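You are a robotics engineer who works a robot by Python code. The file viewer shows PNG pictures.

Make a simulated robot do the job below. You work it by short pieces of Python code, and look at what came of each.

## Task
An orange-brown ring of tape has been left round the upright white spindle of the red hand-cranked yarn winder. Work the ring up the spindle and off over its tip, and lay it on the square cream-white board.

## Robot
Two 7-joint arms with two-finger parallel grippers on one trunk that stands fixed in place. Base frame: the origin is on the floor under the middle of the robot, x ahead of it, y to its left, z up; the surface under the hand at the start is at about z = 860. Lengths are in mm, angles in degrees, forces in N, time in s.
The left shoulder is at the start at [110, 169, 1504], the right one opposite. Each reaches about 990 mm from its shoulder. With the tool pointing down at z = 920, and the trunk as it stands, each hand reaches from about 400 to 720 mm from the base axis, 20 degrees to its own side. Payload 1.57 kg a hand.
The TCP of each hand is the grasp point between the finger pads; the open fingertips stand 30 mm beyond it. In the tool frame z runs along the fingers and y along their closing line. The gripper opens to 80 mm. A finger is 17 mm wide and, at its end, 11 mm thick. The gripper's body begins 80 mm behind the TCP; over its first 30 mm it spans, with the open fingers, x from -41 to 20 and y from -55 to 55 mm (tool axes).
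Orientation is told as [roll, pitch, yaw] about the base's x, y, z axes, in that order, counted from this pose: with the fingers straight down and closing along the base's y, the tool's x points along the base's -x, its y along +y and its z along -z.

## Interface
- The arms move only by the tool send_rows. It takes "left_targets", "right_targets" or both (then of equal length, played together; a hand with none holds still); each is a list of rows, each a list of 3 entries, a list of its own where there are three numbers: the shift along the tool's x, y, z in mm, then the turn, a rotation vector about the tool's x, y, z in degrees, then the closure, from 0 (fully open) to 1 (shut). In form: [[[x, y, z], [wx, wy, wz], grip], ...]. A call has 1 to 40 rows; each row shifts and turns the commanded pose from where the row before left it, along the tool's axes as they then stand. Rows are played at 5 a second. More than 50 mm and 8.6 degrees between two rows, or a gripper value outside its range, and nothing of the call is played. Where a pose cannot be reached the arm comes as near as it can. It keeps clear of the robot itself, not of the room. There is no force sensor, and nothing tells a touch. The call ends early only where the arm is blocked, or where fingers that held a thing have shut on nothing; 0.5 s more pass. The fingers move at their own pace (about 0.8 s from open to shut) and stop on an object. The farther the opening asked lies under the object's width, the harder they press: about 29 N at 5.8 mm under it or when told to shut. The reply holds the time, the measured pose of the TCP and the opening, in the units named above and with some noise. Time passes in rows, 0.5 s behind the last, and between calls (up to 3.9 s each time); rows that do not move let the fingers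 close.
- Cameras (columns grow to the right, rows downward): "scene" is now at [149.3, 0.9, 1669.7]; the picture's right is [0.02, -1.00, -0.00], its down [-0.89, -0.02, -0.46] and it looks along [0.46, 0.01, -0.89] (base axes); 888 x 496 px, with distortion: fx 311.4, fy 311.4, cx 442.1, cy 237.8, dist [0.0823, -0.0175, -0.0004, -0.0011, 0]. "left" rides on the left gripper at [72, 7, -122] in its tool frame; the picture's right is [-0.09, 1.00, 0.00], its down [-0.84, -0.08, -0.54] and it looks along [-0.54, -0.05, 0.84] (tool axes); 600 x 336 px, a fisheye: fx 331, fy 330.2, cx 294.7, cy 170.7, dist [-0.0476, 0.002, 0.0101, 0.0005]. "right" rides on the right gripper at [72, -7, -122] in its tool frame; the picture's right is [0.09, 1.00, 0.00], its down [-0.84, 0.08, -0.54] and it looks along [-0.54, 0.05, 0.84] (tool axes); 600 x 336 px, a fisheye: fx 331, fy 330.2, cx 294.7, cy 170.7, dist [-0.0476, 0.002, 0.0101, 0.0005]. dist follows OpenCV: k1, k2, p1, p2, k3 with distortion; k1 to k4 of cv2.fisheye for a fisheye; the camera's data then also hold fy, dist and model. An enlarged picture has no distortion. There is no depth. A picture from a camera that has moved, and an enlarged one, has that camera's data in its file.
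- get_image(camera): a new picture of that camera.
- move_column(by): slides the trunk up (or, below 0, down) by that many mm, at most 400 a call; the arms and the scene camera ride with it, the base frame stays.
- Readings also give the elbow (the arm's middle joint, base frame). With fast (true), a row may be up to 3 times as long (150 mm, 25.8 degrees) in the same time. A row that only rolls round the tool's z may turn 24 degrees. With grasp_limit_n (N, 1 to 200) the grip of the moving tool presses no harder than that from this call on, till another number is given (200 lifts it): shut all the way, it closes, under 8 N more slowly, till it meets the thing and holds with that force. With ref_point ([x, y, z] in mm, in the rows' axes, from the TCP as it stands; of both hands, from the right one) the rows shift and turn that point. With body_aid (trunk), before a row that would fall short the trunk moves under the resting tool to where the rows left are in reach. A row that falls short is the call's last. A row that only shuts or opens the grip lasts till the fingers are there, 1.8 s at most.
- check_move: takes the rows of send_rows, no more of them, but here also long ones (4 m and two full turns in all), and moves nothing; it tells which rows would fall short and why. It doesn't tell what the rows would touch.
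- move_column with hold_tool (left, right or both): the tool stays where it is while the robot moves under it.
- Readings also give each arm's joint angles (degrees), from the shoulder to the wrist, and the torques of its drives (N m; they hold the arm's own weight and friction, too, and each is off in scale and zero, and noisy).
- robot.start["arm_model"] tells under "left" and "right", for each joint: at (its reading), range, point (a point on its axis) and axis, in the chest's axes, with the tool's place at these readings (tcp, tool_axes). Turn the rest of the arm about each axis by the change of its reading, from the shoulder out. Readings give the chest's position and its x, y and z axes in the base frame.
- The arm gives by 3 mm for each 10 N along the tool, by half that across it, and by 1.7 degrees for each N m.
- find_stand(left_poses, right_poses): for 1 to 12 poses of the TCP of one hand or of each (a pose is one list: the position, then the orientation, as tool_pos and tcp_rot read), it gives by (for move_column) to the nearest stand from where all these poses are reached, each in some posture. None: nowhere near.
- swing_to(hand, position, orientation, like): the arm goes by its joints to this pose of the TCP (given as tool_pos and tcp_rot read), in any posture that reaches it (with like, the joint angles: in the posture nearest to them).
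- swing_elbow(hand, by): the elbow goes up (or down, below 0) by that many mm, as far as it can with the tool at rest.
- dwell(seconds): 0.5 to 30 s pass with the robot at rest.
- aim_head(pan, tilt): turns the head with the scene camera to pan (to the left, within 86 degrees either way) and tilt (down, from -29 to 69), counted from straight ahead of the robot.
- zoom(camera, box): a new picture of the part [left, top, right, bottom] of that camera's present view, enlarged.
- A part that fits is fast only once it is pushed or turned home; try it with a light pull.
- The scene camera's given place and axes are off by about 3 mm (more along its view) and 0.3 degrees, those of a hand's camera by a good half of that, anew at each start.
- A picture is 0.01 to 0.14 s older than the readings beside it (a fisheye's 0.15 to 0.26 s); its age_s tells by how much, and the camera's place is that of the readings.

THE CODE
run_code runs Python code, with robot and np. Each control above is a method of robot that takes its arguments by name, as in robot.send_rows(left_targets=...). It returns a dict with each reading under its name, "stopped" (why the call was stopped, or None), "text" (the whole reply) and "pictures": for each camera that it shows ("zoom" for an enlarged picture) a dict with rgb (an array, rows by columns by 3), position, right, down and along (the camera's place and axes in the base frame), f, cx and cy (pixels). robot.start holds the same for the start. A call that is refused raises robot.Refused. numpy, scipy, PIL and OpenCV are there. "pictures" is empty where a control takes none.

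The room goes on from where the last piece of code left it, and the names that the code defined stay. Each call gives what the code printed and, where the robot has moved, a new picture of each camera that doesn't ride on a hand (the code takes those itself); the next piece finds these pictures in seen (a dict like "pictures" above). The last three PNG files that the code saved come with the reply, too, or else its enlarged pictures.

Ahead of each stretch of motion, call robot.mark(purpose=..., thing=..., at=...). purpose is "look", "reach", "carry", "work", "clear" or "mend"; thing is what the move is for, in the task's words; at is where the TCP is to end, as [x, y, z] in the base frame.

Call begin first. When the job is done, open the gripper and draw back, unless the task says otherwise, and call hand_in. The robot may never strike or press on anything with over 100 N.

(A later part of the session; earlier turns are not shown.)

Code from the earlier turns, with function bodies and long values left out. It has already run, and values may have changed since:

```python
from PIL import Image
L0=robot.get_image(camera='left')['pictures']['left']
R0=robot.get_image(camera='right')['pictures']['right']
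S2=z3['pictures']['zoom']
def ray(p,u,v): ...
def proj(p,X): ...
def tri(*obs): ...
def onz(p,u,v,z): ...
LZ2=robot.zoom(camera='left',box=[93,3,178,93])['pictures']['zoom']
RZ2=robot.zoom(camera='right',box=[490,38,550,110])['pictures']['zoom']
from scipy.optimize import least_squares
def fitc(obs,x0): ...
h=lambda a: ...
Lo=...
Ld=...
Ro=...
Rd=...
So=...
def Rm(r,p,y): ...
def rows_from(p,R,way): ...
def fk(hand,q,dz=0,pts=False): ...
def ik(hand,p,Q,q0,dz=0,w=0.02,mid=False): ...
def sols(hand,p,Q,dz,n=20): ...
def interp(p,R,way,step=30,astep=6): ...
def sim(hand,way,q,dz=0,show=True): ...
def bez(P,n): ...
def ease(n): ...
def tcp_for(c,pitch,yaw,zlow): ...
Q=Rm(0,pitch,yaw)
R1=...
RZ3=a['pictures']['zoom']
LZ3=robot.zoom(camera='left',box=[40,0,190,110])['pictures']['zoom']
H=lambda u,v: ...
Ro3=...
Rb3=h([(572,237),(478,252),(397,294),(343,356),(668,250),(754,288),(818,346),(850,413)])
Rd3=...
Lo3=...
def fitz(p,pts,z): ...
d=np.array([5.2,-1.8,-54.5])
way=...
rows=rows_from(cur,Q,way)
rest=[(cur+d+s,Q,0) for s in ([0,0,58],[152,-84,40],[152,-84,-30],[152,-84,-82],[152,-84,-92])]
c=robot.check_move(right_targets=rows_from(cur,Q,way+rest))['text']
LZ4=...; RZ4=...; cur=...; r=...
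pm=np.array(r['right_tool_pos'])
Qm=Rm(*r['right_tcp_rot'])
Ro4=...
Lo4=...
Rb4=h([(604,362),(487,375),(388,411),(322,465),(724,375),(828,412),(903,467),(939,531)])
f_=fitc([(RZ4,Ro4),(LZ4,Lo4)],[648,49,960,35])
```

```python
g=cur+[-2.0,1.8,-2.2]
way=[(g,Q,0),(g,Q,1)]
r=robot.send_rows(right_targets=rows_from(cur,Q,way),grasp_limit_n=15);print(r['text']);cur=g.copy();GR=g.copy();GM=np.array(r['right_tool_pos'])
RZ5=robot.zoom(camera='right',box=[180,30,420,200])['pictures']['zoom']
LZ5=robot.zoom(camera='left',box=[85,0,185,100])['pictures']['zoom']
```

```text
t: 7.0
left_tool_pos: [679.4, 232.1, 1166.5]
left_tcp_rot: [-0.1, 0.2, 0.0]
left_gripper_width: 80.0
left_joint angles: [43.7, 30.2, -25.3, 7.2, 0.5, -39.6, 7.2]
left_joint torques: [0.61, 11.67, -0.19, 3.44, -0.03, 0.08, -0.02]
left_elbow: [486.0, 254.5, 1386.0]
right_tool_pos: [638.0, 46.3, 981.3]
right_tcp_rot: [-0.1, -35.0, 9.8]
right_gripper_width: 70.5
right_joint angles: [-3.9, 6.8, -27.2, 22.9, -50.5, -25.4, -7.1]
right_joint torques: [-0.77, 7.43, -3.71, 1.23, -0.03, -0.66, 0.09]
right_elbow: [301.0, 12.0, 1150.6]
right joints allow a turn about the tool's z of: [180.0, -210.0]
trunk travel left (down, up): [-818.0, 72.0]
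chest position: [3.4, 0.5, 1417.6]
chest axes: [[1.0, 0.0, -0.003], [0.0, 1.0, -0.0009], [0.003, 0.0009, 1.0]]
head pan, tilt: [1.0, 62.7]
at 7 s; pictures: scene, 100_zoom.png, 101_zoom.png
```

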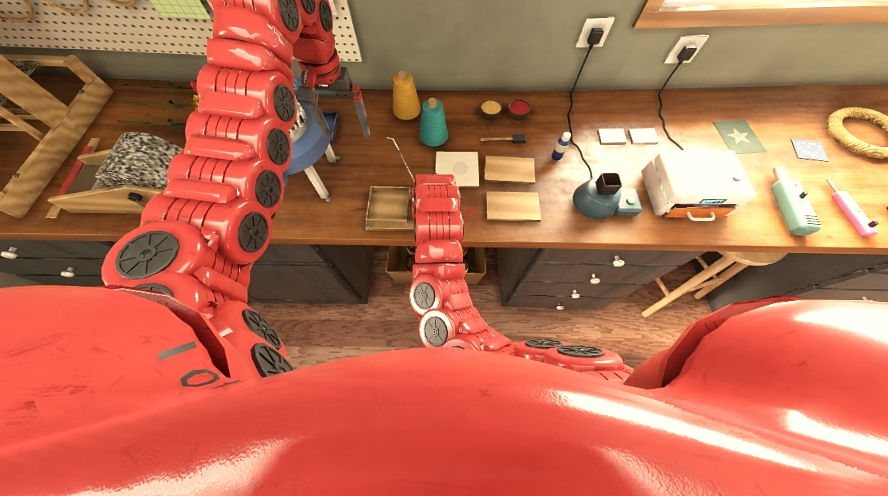

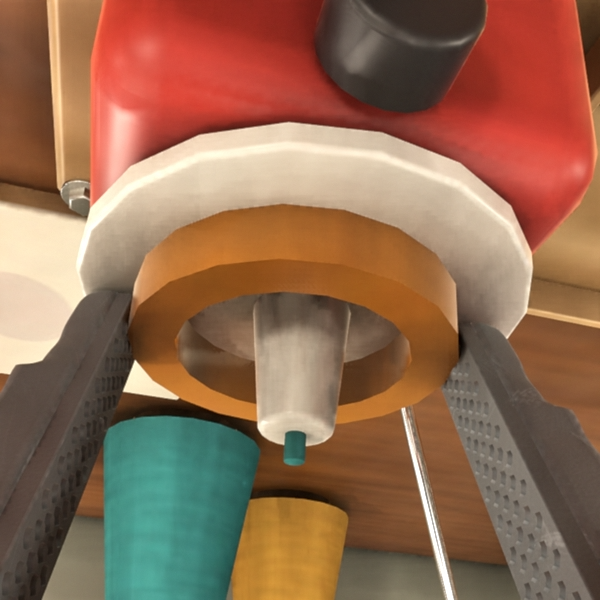

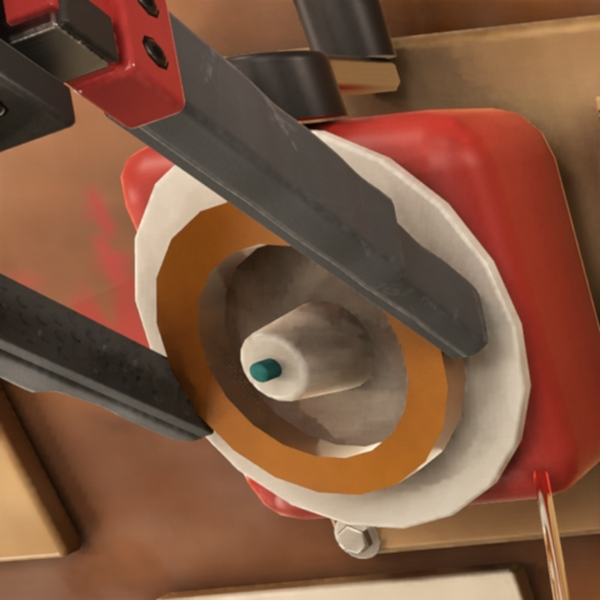

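```python
way=[(cur+[0,0,z],Q,1) for z in (4,12,24,37,49,58)]
robot.mark(purpose='work',thing='orange-brown ring of tape, up the spindle and off over its tip',at=way[-1][0].round(1).tolist())
r=robot.send_rows(right_targets=rows_from(cur,Q,way));print(r['text']);cur=way[-1][0].copy()
RZ6=robot.zoom(camera='right',box=[110,0,420,200])['pictures']['zoom']
LZ6=robot.zoom(camera='left',box=[50,0,185,110])['pictures']['zoom']
```

```text
t: 8.8
left_tool_pos: [679.4, 232.2, 1166.6]
left_tcp_rot: [-0.1, 0.2, 0.0]
left_gripper_width: 80.0
left_joint angles: [43.7, 30.1, -25.4, 7.2, 0.4, -39.6, 7.2]
left_joint torques: [0.33, 11.55, 0.08, 3.42, 0.0, 0.07, -0.03]
left_elbow: [481.8, 253.0, 1383.4]
right_tool_pos: [637.3, 46.5, 1037.6]
right_tcp_rot: [-0.2, -35.0, 9.9]
right_gripper_width: 70.5
right_joint angles: [-8.8, 8.6, -27.5, 25.2, -53.5, -29.0, -9.8]
right_joint torques: [-0.43, 11.37, -3.68, 2.1, 0.04, 0.59, 0.07]
right_elbow: [309.0, 18.9, 1181.1]
right joints allow a turn about the tool's z of: [180.0, -210.0]
trunk travel left (down, up): [-818.0, 72.0]
chest position: [3.4, 0.4, 1417.5]
chest axes: [[1.0, 0.0, -0.003], [0.0, 1.0, -0.0009], [0.003, 0.0009, 1.0]]
head pan, tilt: [1.0, 62.7]
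at 9 s; pictures: scene, 104_zoom.png, 105_zoom.png
```

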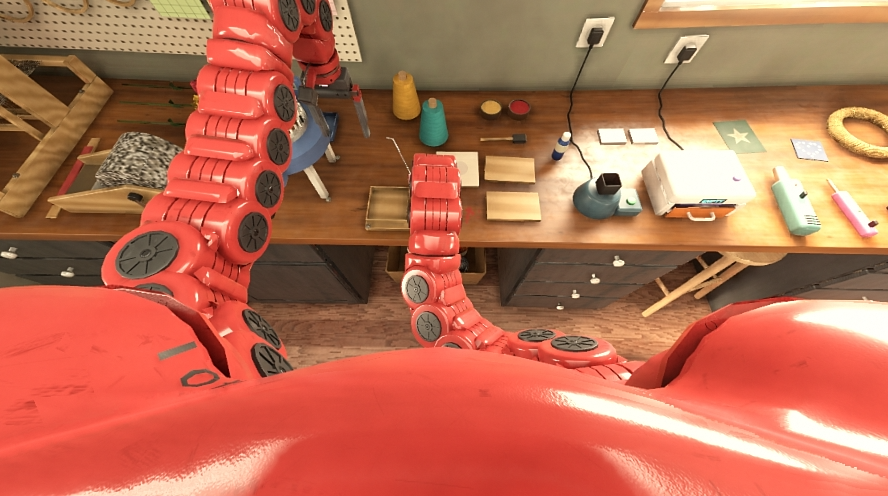

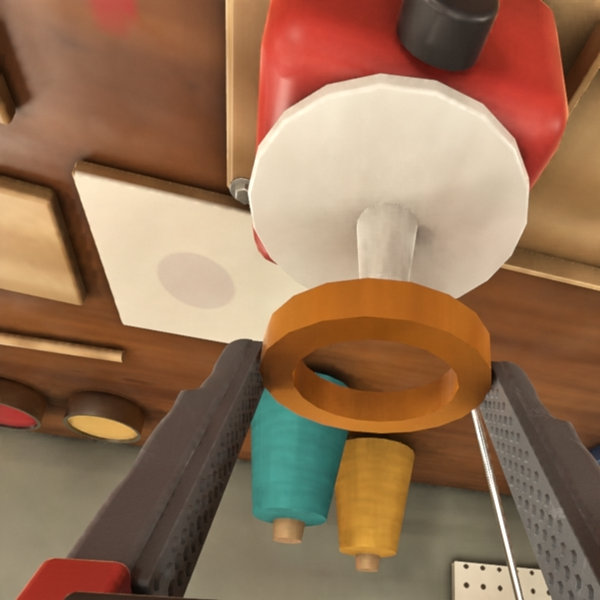

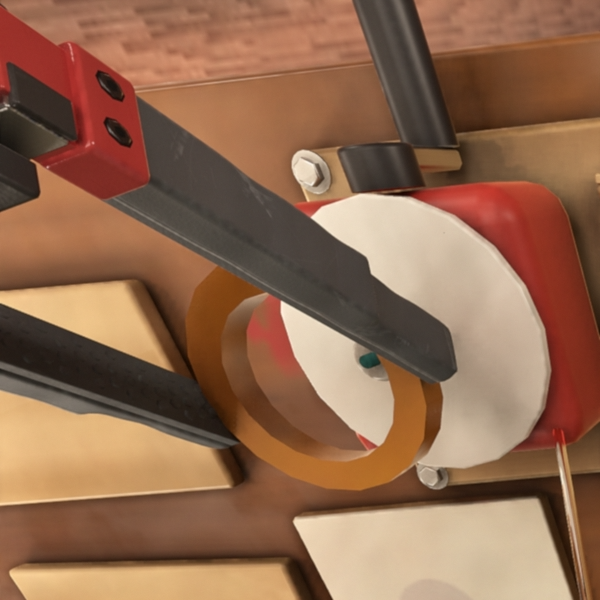

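```python
print('board',tri((RZ6,73,170),(LZ6,293,517)),tri((RZ6,122,324),(L0,235/2,369/2)))
place=GR+[803-647,-32-51,872-953+1.0]
hov=place+[0,0,7]
P=bez([cur,cur+[70,-58,6],[hov[0]+2,hov[1]-3,1030],hov],ease(14))
way=[(p,Q,1) for p in P];print(np.round(P))
c=robot.check_move(right_targets=rows_from(cur,Q,way+[(place-[0,0,4],Q,1)]))['text'];print(c)
if 'every row' in c:
    robot.mark(purpose='carry',thing='orange-brown ring of tape, to the square cream-white board',at=place.round(1).tolist())
    r=robot.send_rows(right_targets=rows_from(cur,Q,way));print(r['text']);cur=hov.copy()
    RZ7=robot.zoom(camera='right',box=[150,10,450,220])['pictures']['zoom']
    LZ7=robot.zoom(camera='left',box=[75,75,195,195])['pictures']['zoom']
    Image.fromarray(LZ7['rgb']).resize((1200,1200),Image.LANCZOS).save('LZ.png')
    Image.fromarray(RZ7['rgb']).resize((1200,1200),Image.LANCZOS).save('RZ.png')
```

```text
board (array([735.2, -94.8, 875.7]), [0.3, 0.3]) (array([871.3, -95.4, 876.8]), [1.1, 1.1])
[[ 648.   39. 1039.]
 [ 660.   30. 1040.]
 [ 675.   19. 1040.]
 [ 692.    9. 1038.]
 [ 709.   -1. 1035.]
 [ 727.  -10. 1030.]
 [ 744.  -19. 1021.]
 [ 759.  -25. 1010.]
 [ 772.  -30.  996.]
 [ 782.  -34.  979.]
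 [ 789.  -36.  960.]
 [ 793.  -37.  941.]
 [ 795.  -37.  923.]
 [ 795.  -37.  908.]]
every row is in reach
t: 13.1
left_tool_pos: [679.3, 231.7, 1166.9]
left_tcp_rot: [-0.1, 0.2, 0.0]
left_gripper_width: 80.0
left_joint angles: [43.9, 30.1, -25.5, 7.3, 0.3, -39.7, 7.3]
left_joint torques: [0.27, 11.32, 0.21, 3.11, 0.01, 0.0, -0.03]
left_elbow: [481.8, 253.0, 1383.4]
right_tool_pos: [792.7, -35.5, 908.0]
right_tcp_rot: [-0.2, -35.0, 9.8]
right_gripper_width: 70.5
right_joint angles: [9.2, 22.3, -12.9, -0.2, -19.8, -11.4, 14.9]
right_joint torques: [0.15, 15.76, -1.74, 4.02, -0.24, 0.47, -0.01]
right_elbow: [481.9, -113.3, 1197.9]
right joints allow a turn about the tool's z of: [180.0, -190.0]
trunk travel left (down, up): [-818.0, 72.0]
chest position: [4.6, 1.7, 1418.3]
chest axes: [[1.0, 0.0002, -0.0034], [-0.0002, 1.0, -0.0004], [0.0034, 0.0004, 1.0]]
head pan, tilt: [1.0, 62.7]
at 13 s; pictures: scene, LZ.png, RZ.png
```

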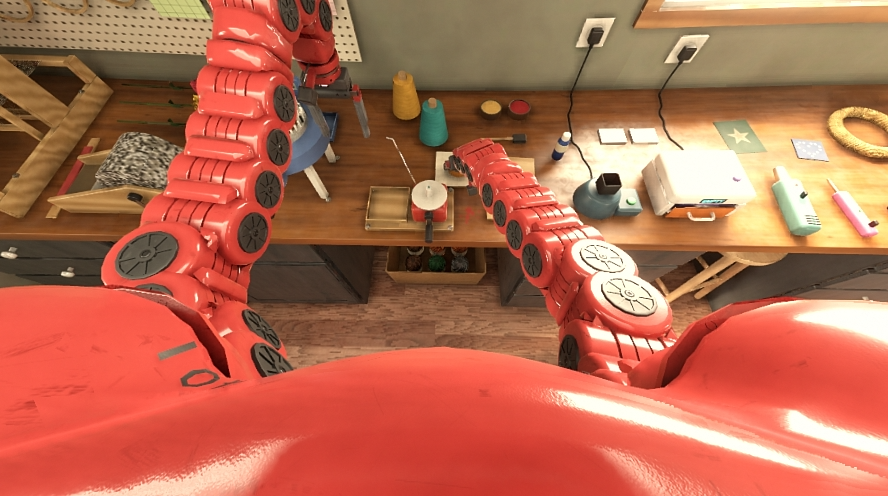

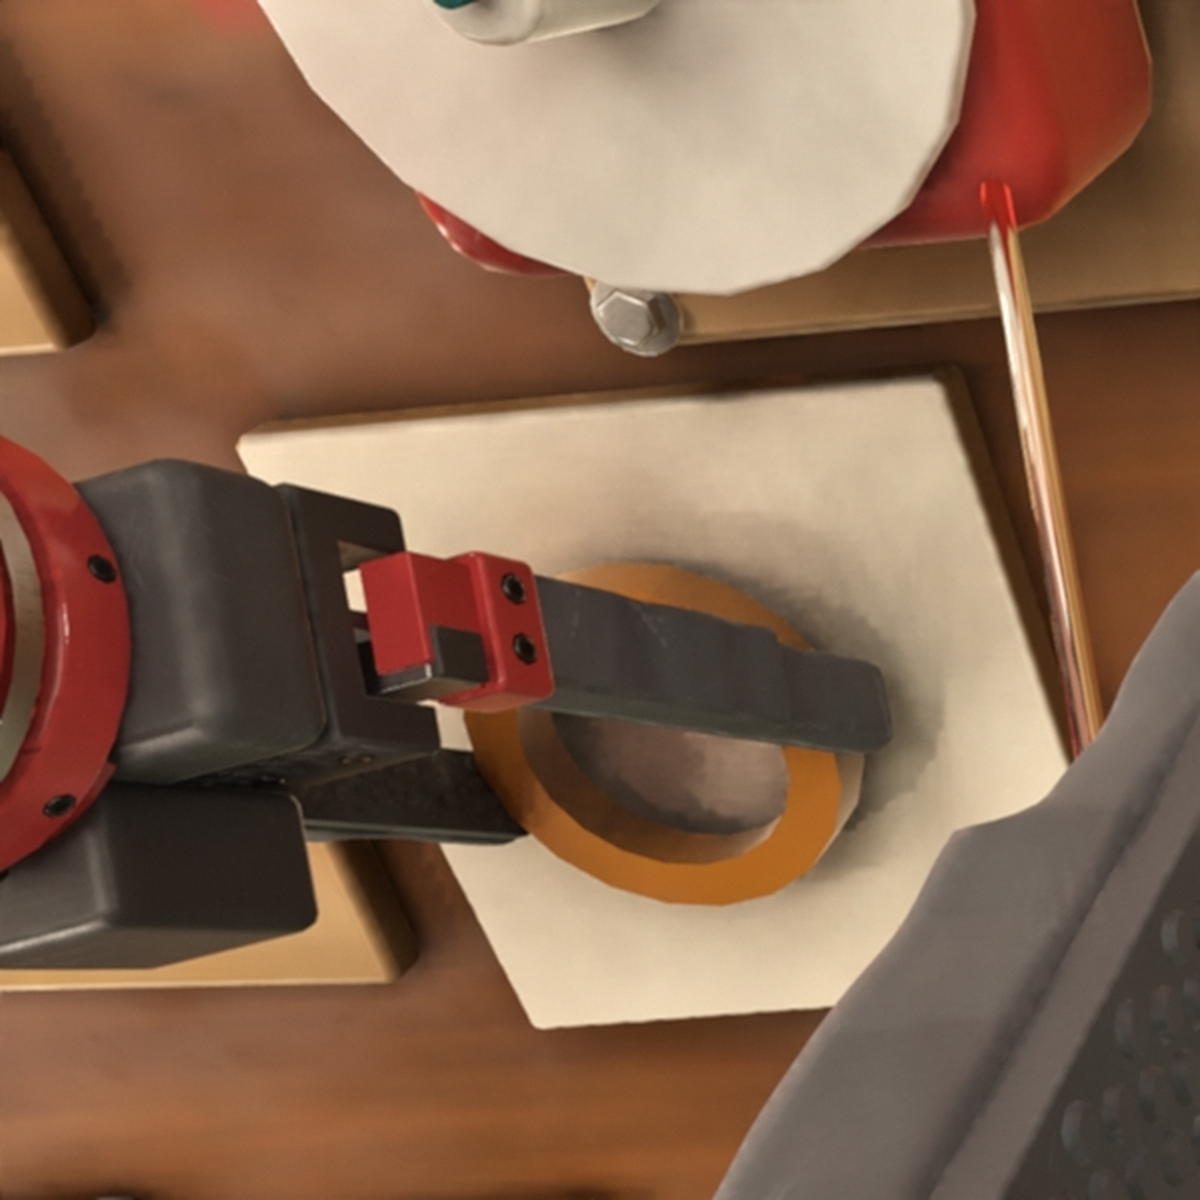

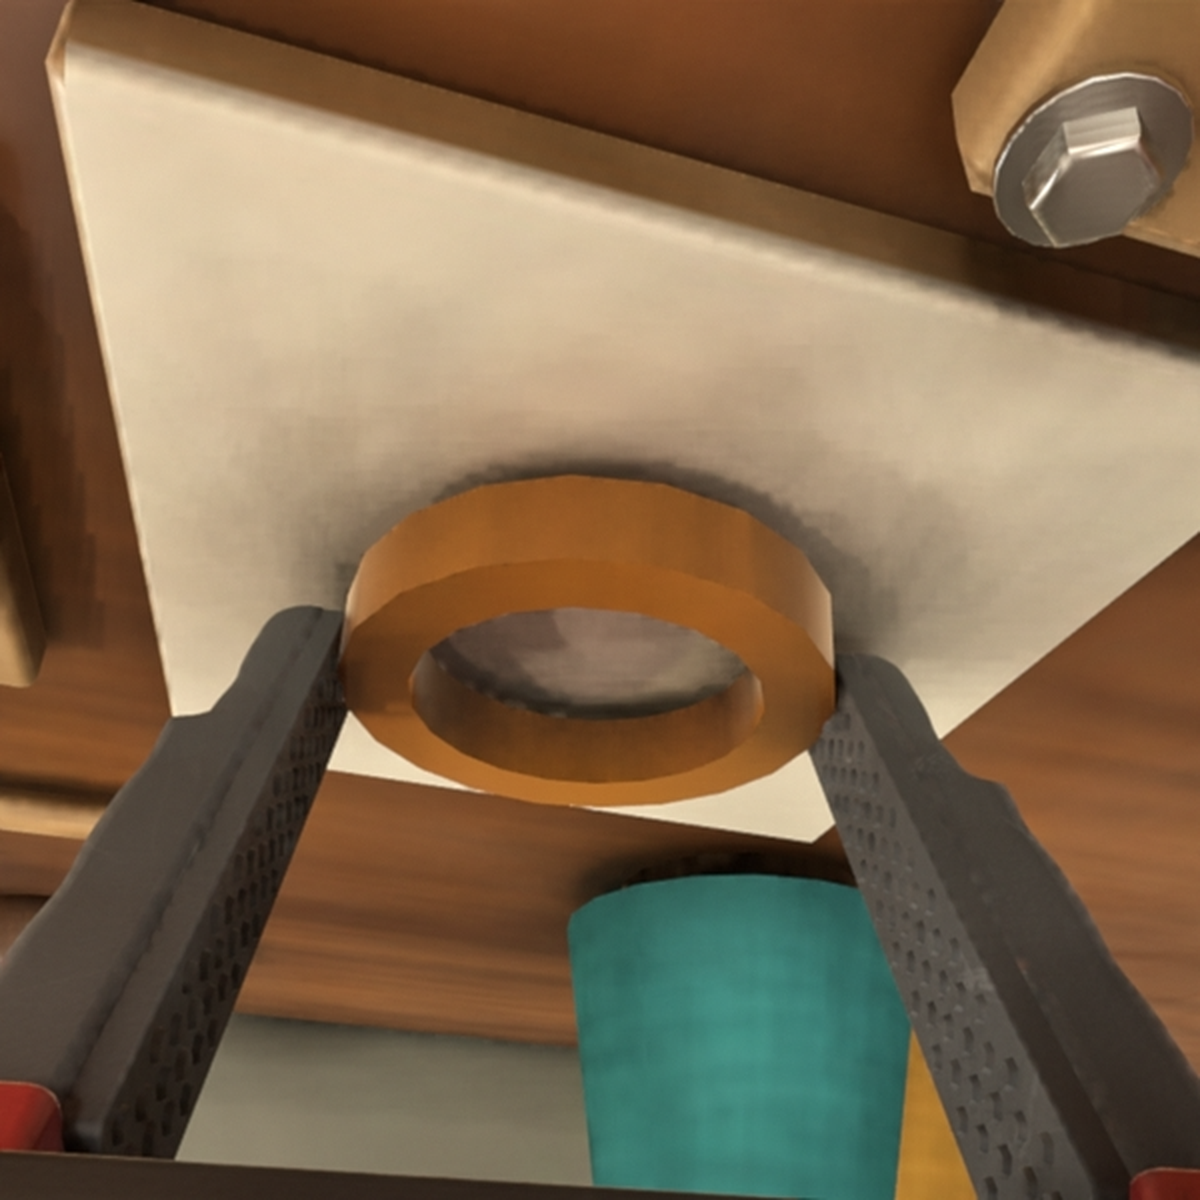

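```python
print('near right',tri((RZ7,*H(64,66)),(LZ7,*H(240,446))),tri((RZ7,*H(64,66)),(RZ6,74,171)))
print('far left',tri((RZ7,*H(813,841)),(RZ3,*H(373,830))),tri((RZ7,*H(813,841)),(R0,904/2,357/2)))
Ro7=h([(573,559),(482,570),(408,596),(359,634),(343,676),(667,565),(750,592),(807,630),(833,672),(835,712),(781,771),(385,749)])
Lo7=h([(468,741),(497,793),(545,843),(606,882),(668,903),(722,905),(770,894),(812,868),(836,827),(840,775)])
print(fitc([(RZ7,Ro7),(LZ7,Lo7)],[803,-32,890,35]))
```

```text
near right (array([735.4, -94.5, 876.5]), [0.8, 0.8]) (array([732.6, -93. , 879.1]), [0.1, 0.1])
far left (array([877.4,  40. , 871.3]), [0.9, 0.9]) (array([879. ,  41.9, 869.9]), [0.7, 0.7])
(array([801. , -32.3, 890.4,  35.7]), 0.91)
at 13 s; pictures: none, as the robot has not moved
```

```python
E={'far':([(330,770),(813,841)],[(538,1028),(832,1007)]),'left':([(1200,533),(942,738)],[(937,385),(1068,765)]),'right':([(60,110),(171,712)],[(238,448),(530,1022)]),'near':([(70,48),(1200,368)],[(245,438),(930,378)])}
for z in (870,872,874,876):
    print(z)
    for n,(a_,b_) in E.items():
        print('  ',n,[onz(RZ7,*H(*p),z)[:2].tolist() for p in a_],[onz(LZ7,*H(*p),z)[:2].tolist() for p in b_])
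```

```text
870
   far [[879.1, -67.5], [878.3, 40.9]] [[877.3, -101.0], [877.7, -32.5]]
   left [[762.2, 40.6], [824.3, 40.7]] [[738.5, 38.0], [821.6, 38.7]]
   right [[743.9, -97.2], [863.5, -97.9]] [[738.5, -101.2], [875.5, -102.1]]
   near [[737.8, -95.3], [739.3, 20.0]] [[736.6, -98.8], [737.0, 37.1]]
872
   far [[874.7, -67.5], [873.8, 38.7]] [[876.0, -99.4], [876.4, -31.2]]
   left [[760.2, 38.4], [821.0, 38.5]] [[737.9, 38.9], [820.6, 39.7]]
   right [[742.3, -96.4], [859.4, -97.1]] [[737.8, -99.6], [874.2, -100.5]]
   near [[736.3, -94.6], [737.7, 18.2]] [[736.0, -97.2], [736.4, 38.1]]
874
   far [[870.2, -67.4], [869.4, 36.5]] [[874.7, -97.7], [875.1, -29.9]]
   left [[758.2, 36.2], [817.7, 36.3]] [[737.2, 39.9], [819.6, 40.6]]
   right [[740.7, -95.7], [855.3, -96.4]] [[737.2, -97.9], [872.9, -98.8]]
   near [[734.8, -94.0], [736.2, 16.5]] [[735.4, -95.6], [735.8, 39.0]]
876
   far [[865.8, -67.3], [865.0, 34.3]] [[873.4, -96.1], [873.8, -28.6]]
   left [[756.2, 34.0], [814.4, 34.1]] [[736.6, 40.8], [818.5, 41.6]]
   right [[739.1, -95.0], [851.2, -95.7]] [[736.6, -96.3], [871.7, -97.2]]
   near [[733.3, -93.3], [734.7, 14.7]] [[734.8, -94.0], [735.1, 40.0]]
at 13 s; pictures: none, as the robot has not moved
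```

```python
way=[(cur+[0,0,-z],Q,1) for z in (3,5.3,6.5)]
r=robot.send_rows(right_targets=rows_from(cur,Q,way));print(r['text']);cur=way[-1][0].copy()
RZ8=robot.zoom(camera='right',box=[150,10,450,220])['pictures']['zoom']
LZ8=robot.zoom(camera='left',box=[75,75,195,195])['pictures']['zoom']
```

```text
t: 14.0
left_tool_pos: [679.5, 231.7, 1166.7]
left_tcp_rot: [-0.1, 0.2, 0.0]
left_gripper_width: 80.0
left_joint angles: [43.9, 30.1, -25.5, 7.3, 0.3, -39.7, 7.3]
left_joint torques: [0.42, 11.47, 0.17, 3.67, 0.02, 0.05, -0.05]
left_elbow: [481.8, 253.0, 1383.4]
right_tool_pos: [793.6, -34.8, 900.1]
right_tcp_rot: [0.0, -35.1, 9.9]
right_gripper_width: 70.5
right_joint angles: [4.5, 23.0, -10.0, -1.3, -16.5, -10.2, 13.7]
right_joint torques: [-0.51, 14.7, -0.7, 3.09, -0.1, 0.07, 0.03]
right_elbow: [485.3, -109.4, 1198.7]
right joints allow a turn about the tool's z of: [180.0, -180.0]
trunk travel left (down, up): [-818.0, 72.0]
chest position: [4.9, 2.0, 1418.4]
chest axes: [[1.0, -0.0001, -0.0036], [0.0001, 1.0, -0.0006], [0.0036, 0.0006, 1.0]]
head pan, tilt: [1.0, 62.7]
at 14 s; pictures: scene, 113_zoom.png, 114_zoom.png
```

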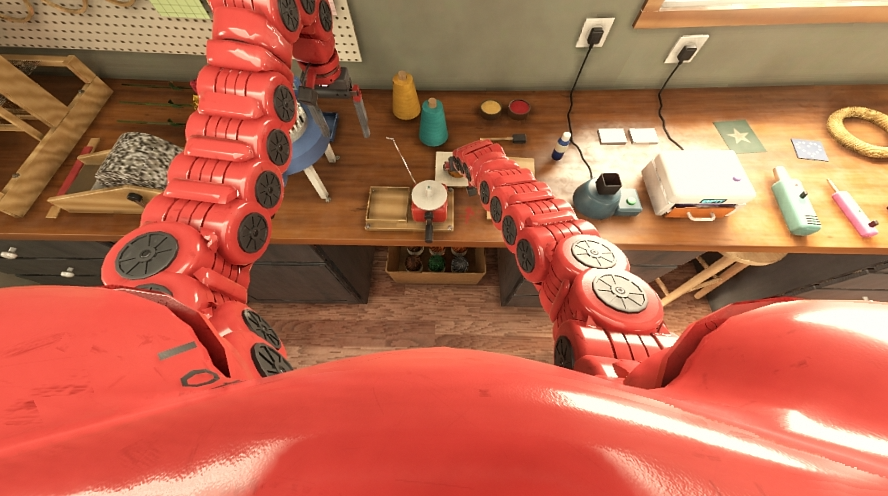

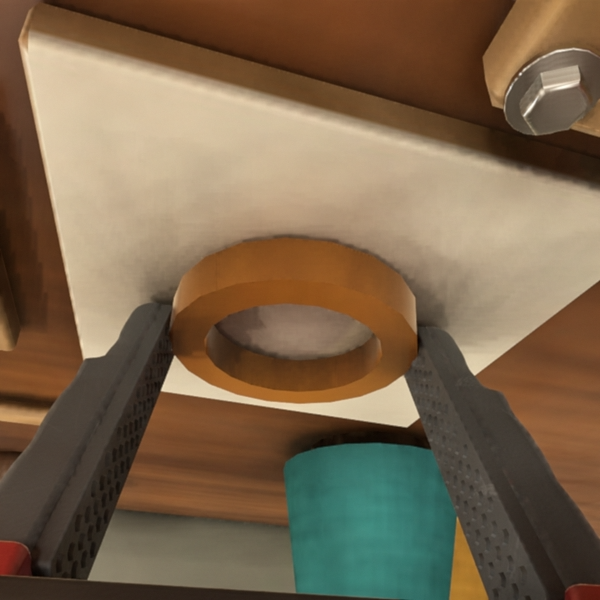

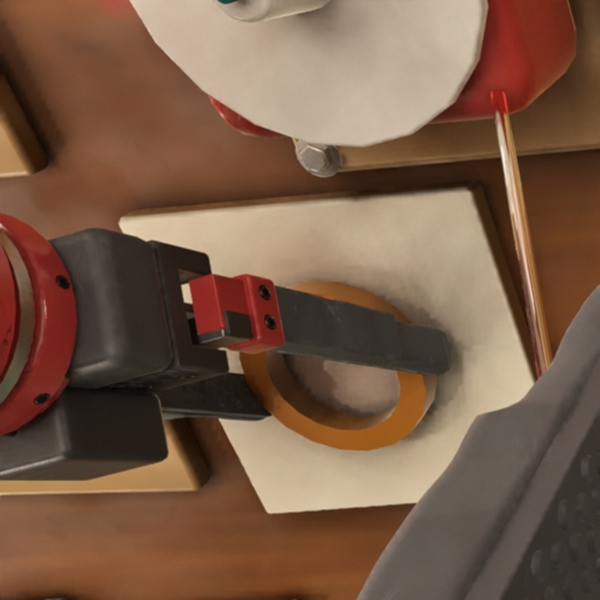

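```python
end=cur+[-35,-70,150]
P=[cur+[0,0,5]]+bez([cur+[0,0,5],cur+[-2,0,85],end],ease(7))
way=[(cur,Q,0)]+[(p,Q,0) for p in P]
c=robot.check_move(right_targets=rows_from(cur,Q,way))['text'];print(c)
if 'every row' in c:
    robot.mark(purpose='clear',thing='orange-brown ring of tape',at=end.round(1).tolist())
    r=robot.send_rows(right_targets=rows_from(cur,Q,way));print(r['text']);cur=end.copy()
    robot.zoom(camera='scene',box=[350,120,510,250])
    robot.zoom(camera='left',box=[60,0,230,200])
```

```text
every row is in reach
t: 17.9
left_tool_pos: [679.4, 231.7, 1166.6]
left_tcp_rot: [-0.1, 0.2, 0.0]
left_gripper_width: 80.0
left_joint angles: [43.8, 30.1, -25.4, 7.3, 0.4, -39.7, 7.3]
left_joint torques: [0.3, 11.66, -0.2, 3.43, 0.01, 0.12, -0.03]
left_elbow: [481.8, 253.0, 1383.4]
right_tool_pos: [757.3, -106.1, 1050.5]
right_tcp_rot: [0.0, -35.0, 10.0]
right_gripper_width: 80.0
right_joint angles: [8.9, 14.4, -13.2, 20.3, -15.3, -30.3, -11.5]
right_joint torques: [0.07, 14.05, -2.37, 3.72, 0.22, 0.38, 0.06]
right_elbow: [432.6, -126.4, 1182.4]
right joints allow a turn about the tool's z of: [180.0, -170.0]
trunk travel left (down, up): [-818.0, 72.0]
chest position: [4.3, 0.6, 1417.6]
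chest axes: [[1.0, 0.0, -0.0034], [0.0, 1.0, -0.0005], [0.0034, 0.0005, 1.0]]
head pan, tilt: [1.0, 62.7]
at 18 s; pictures: scene, 118_zoom.png, 119_zoom.png
```

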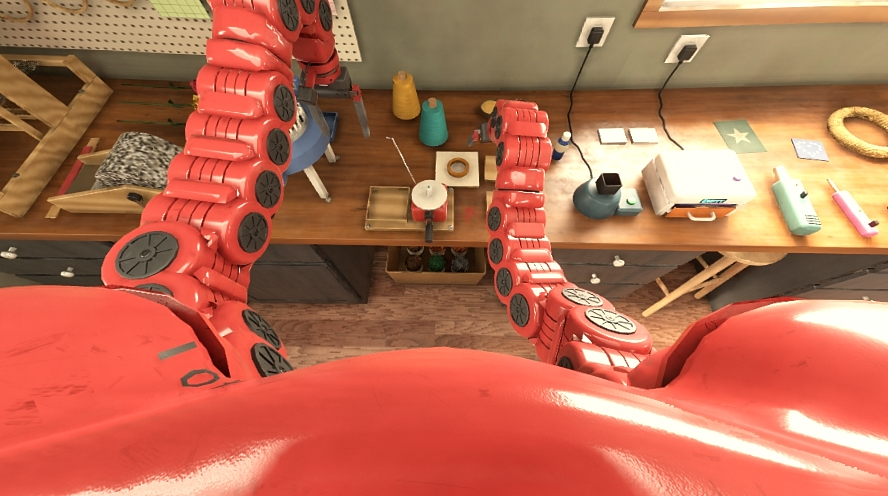

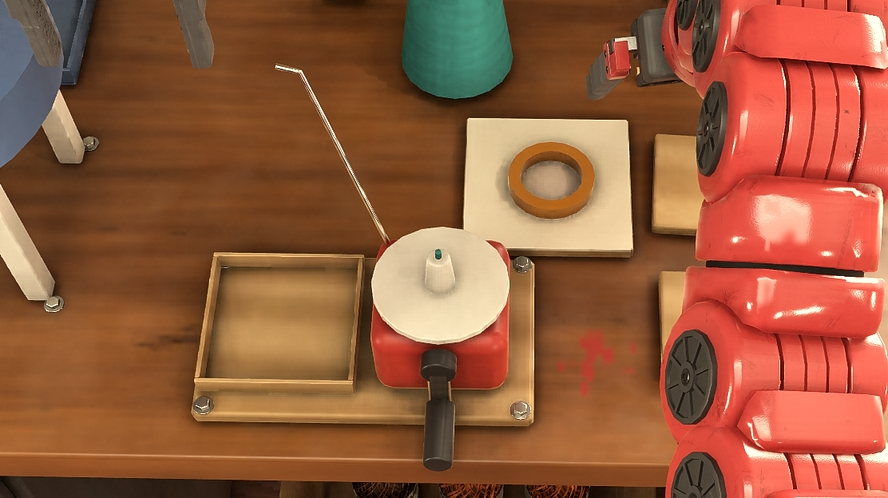

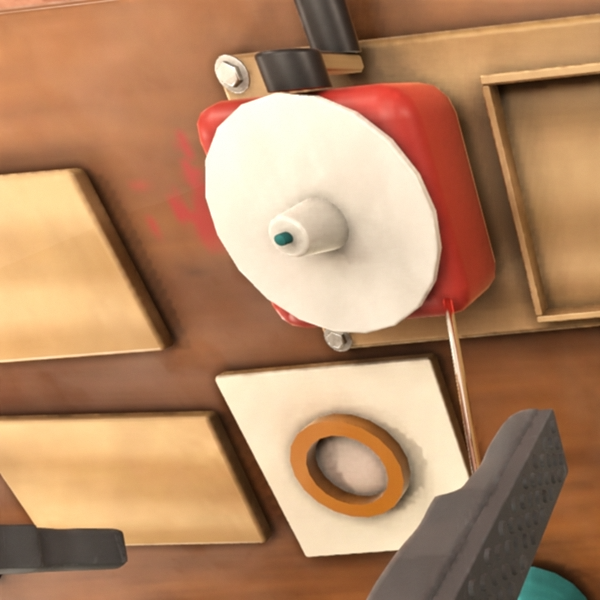

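Request:
hand_in()

```text
Handed in.
```

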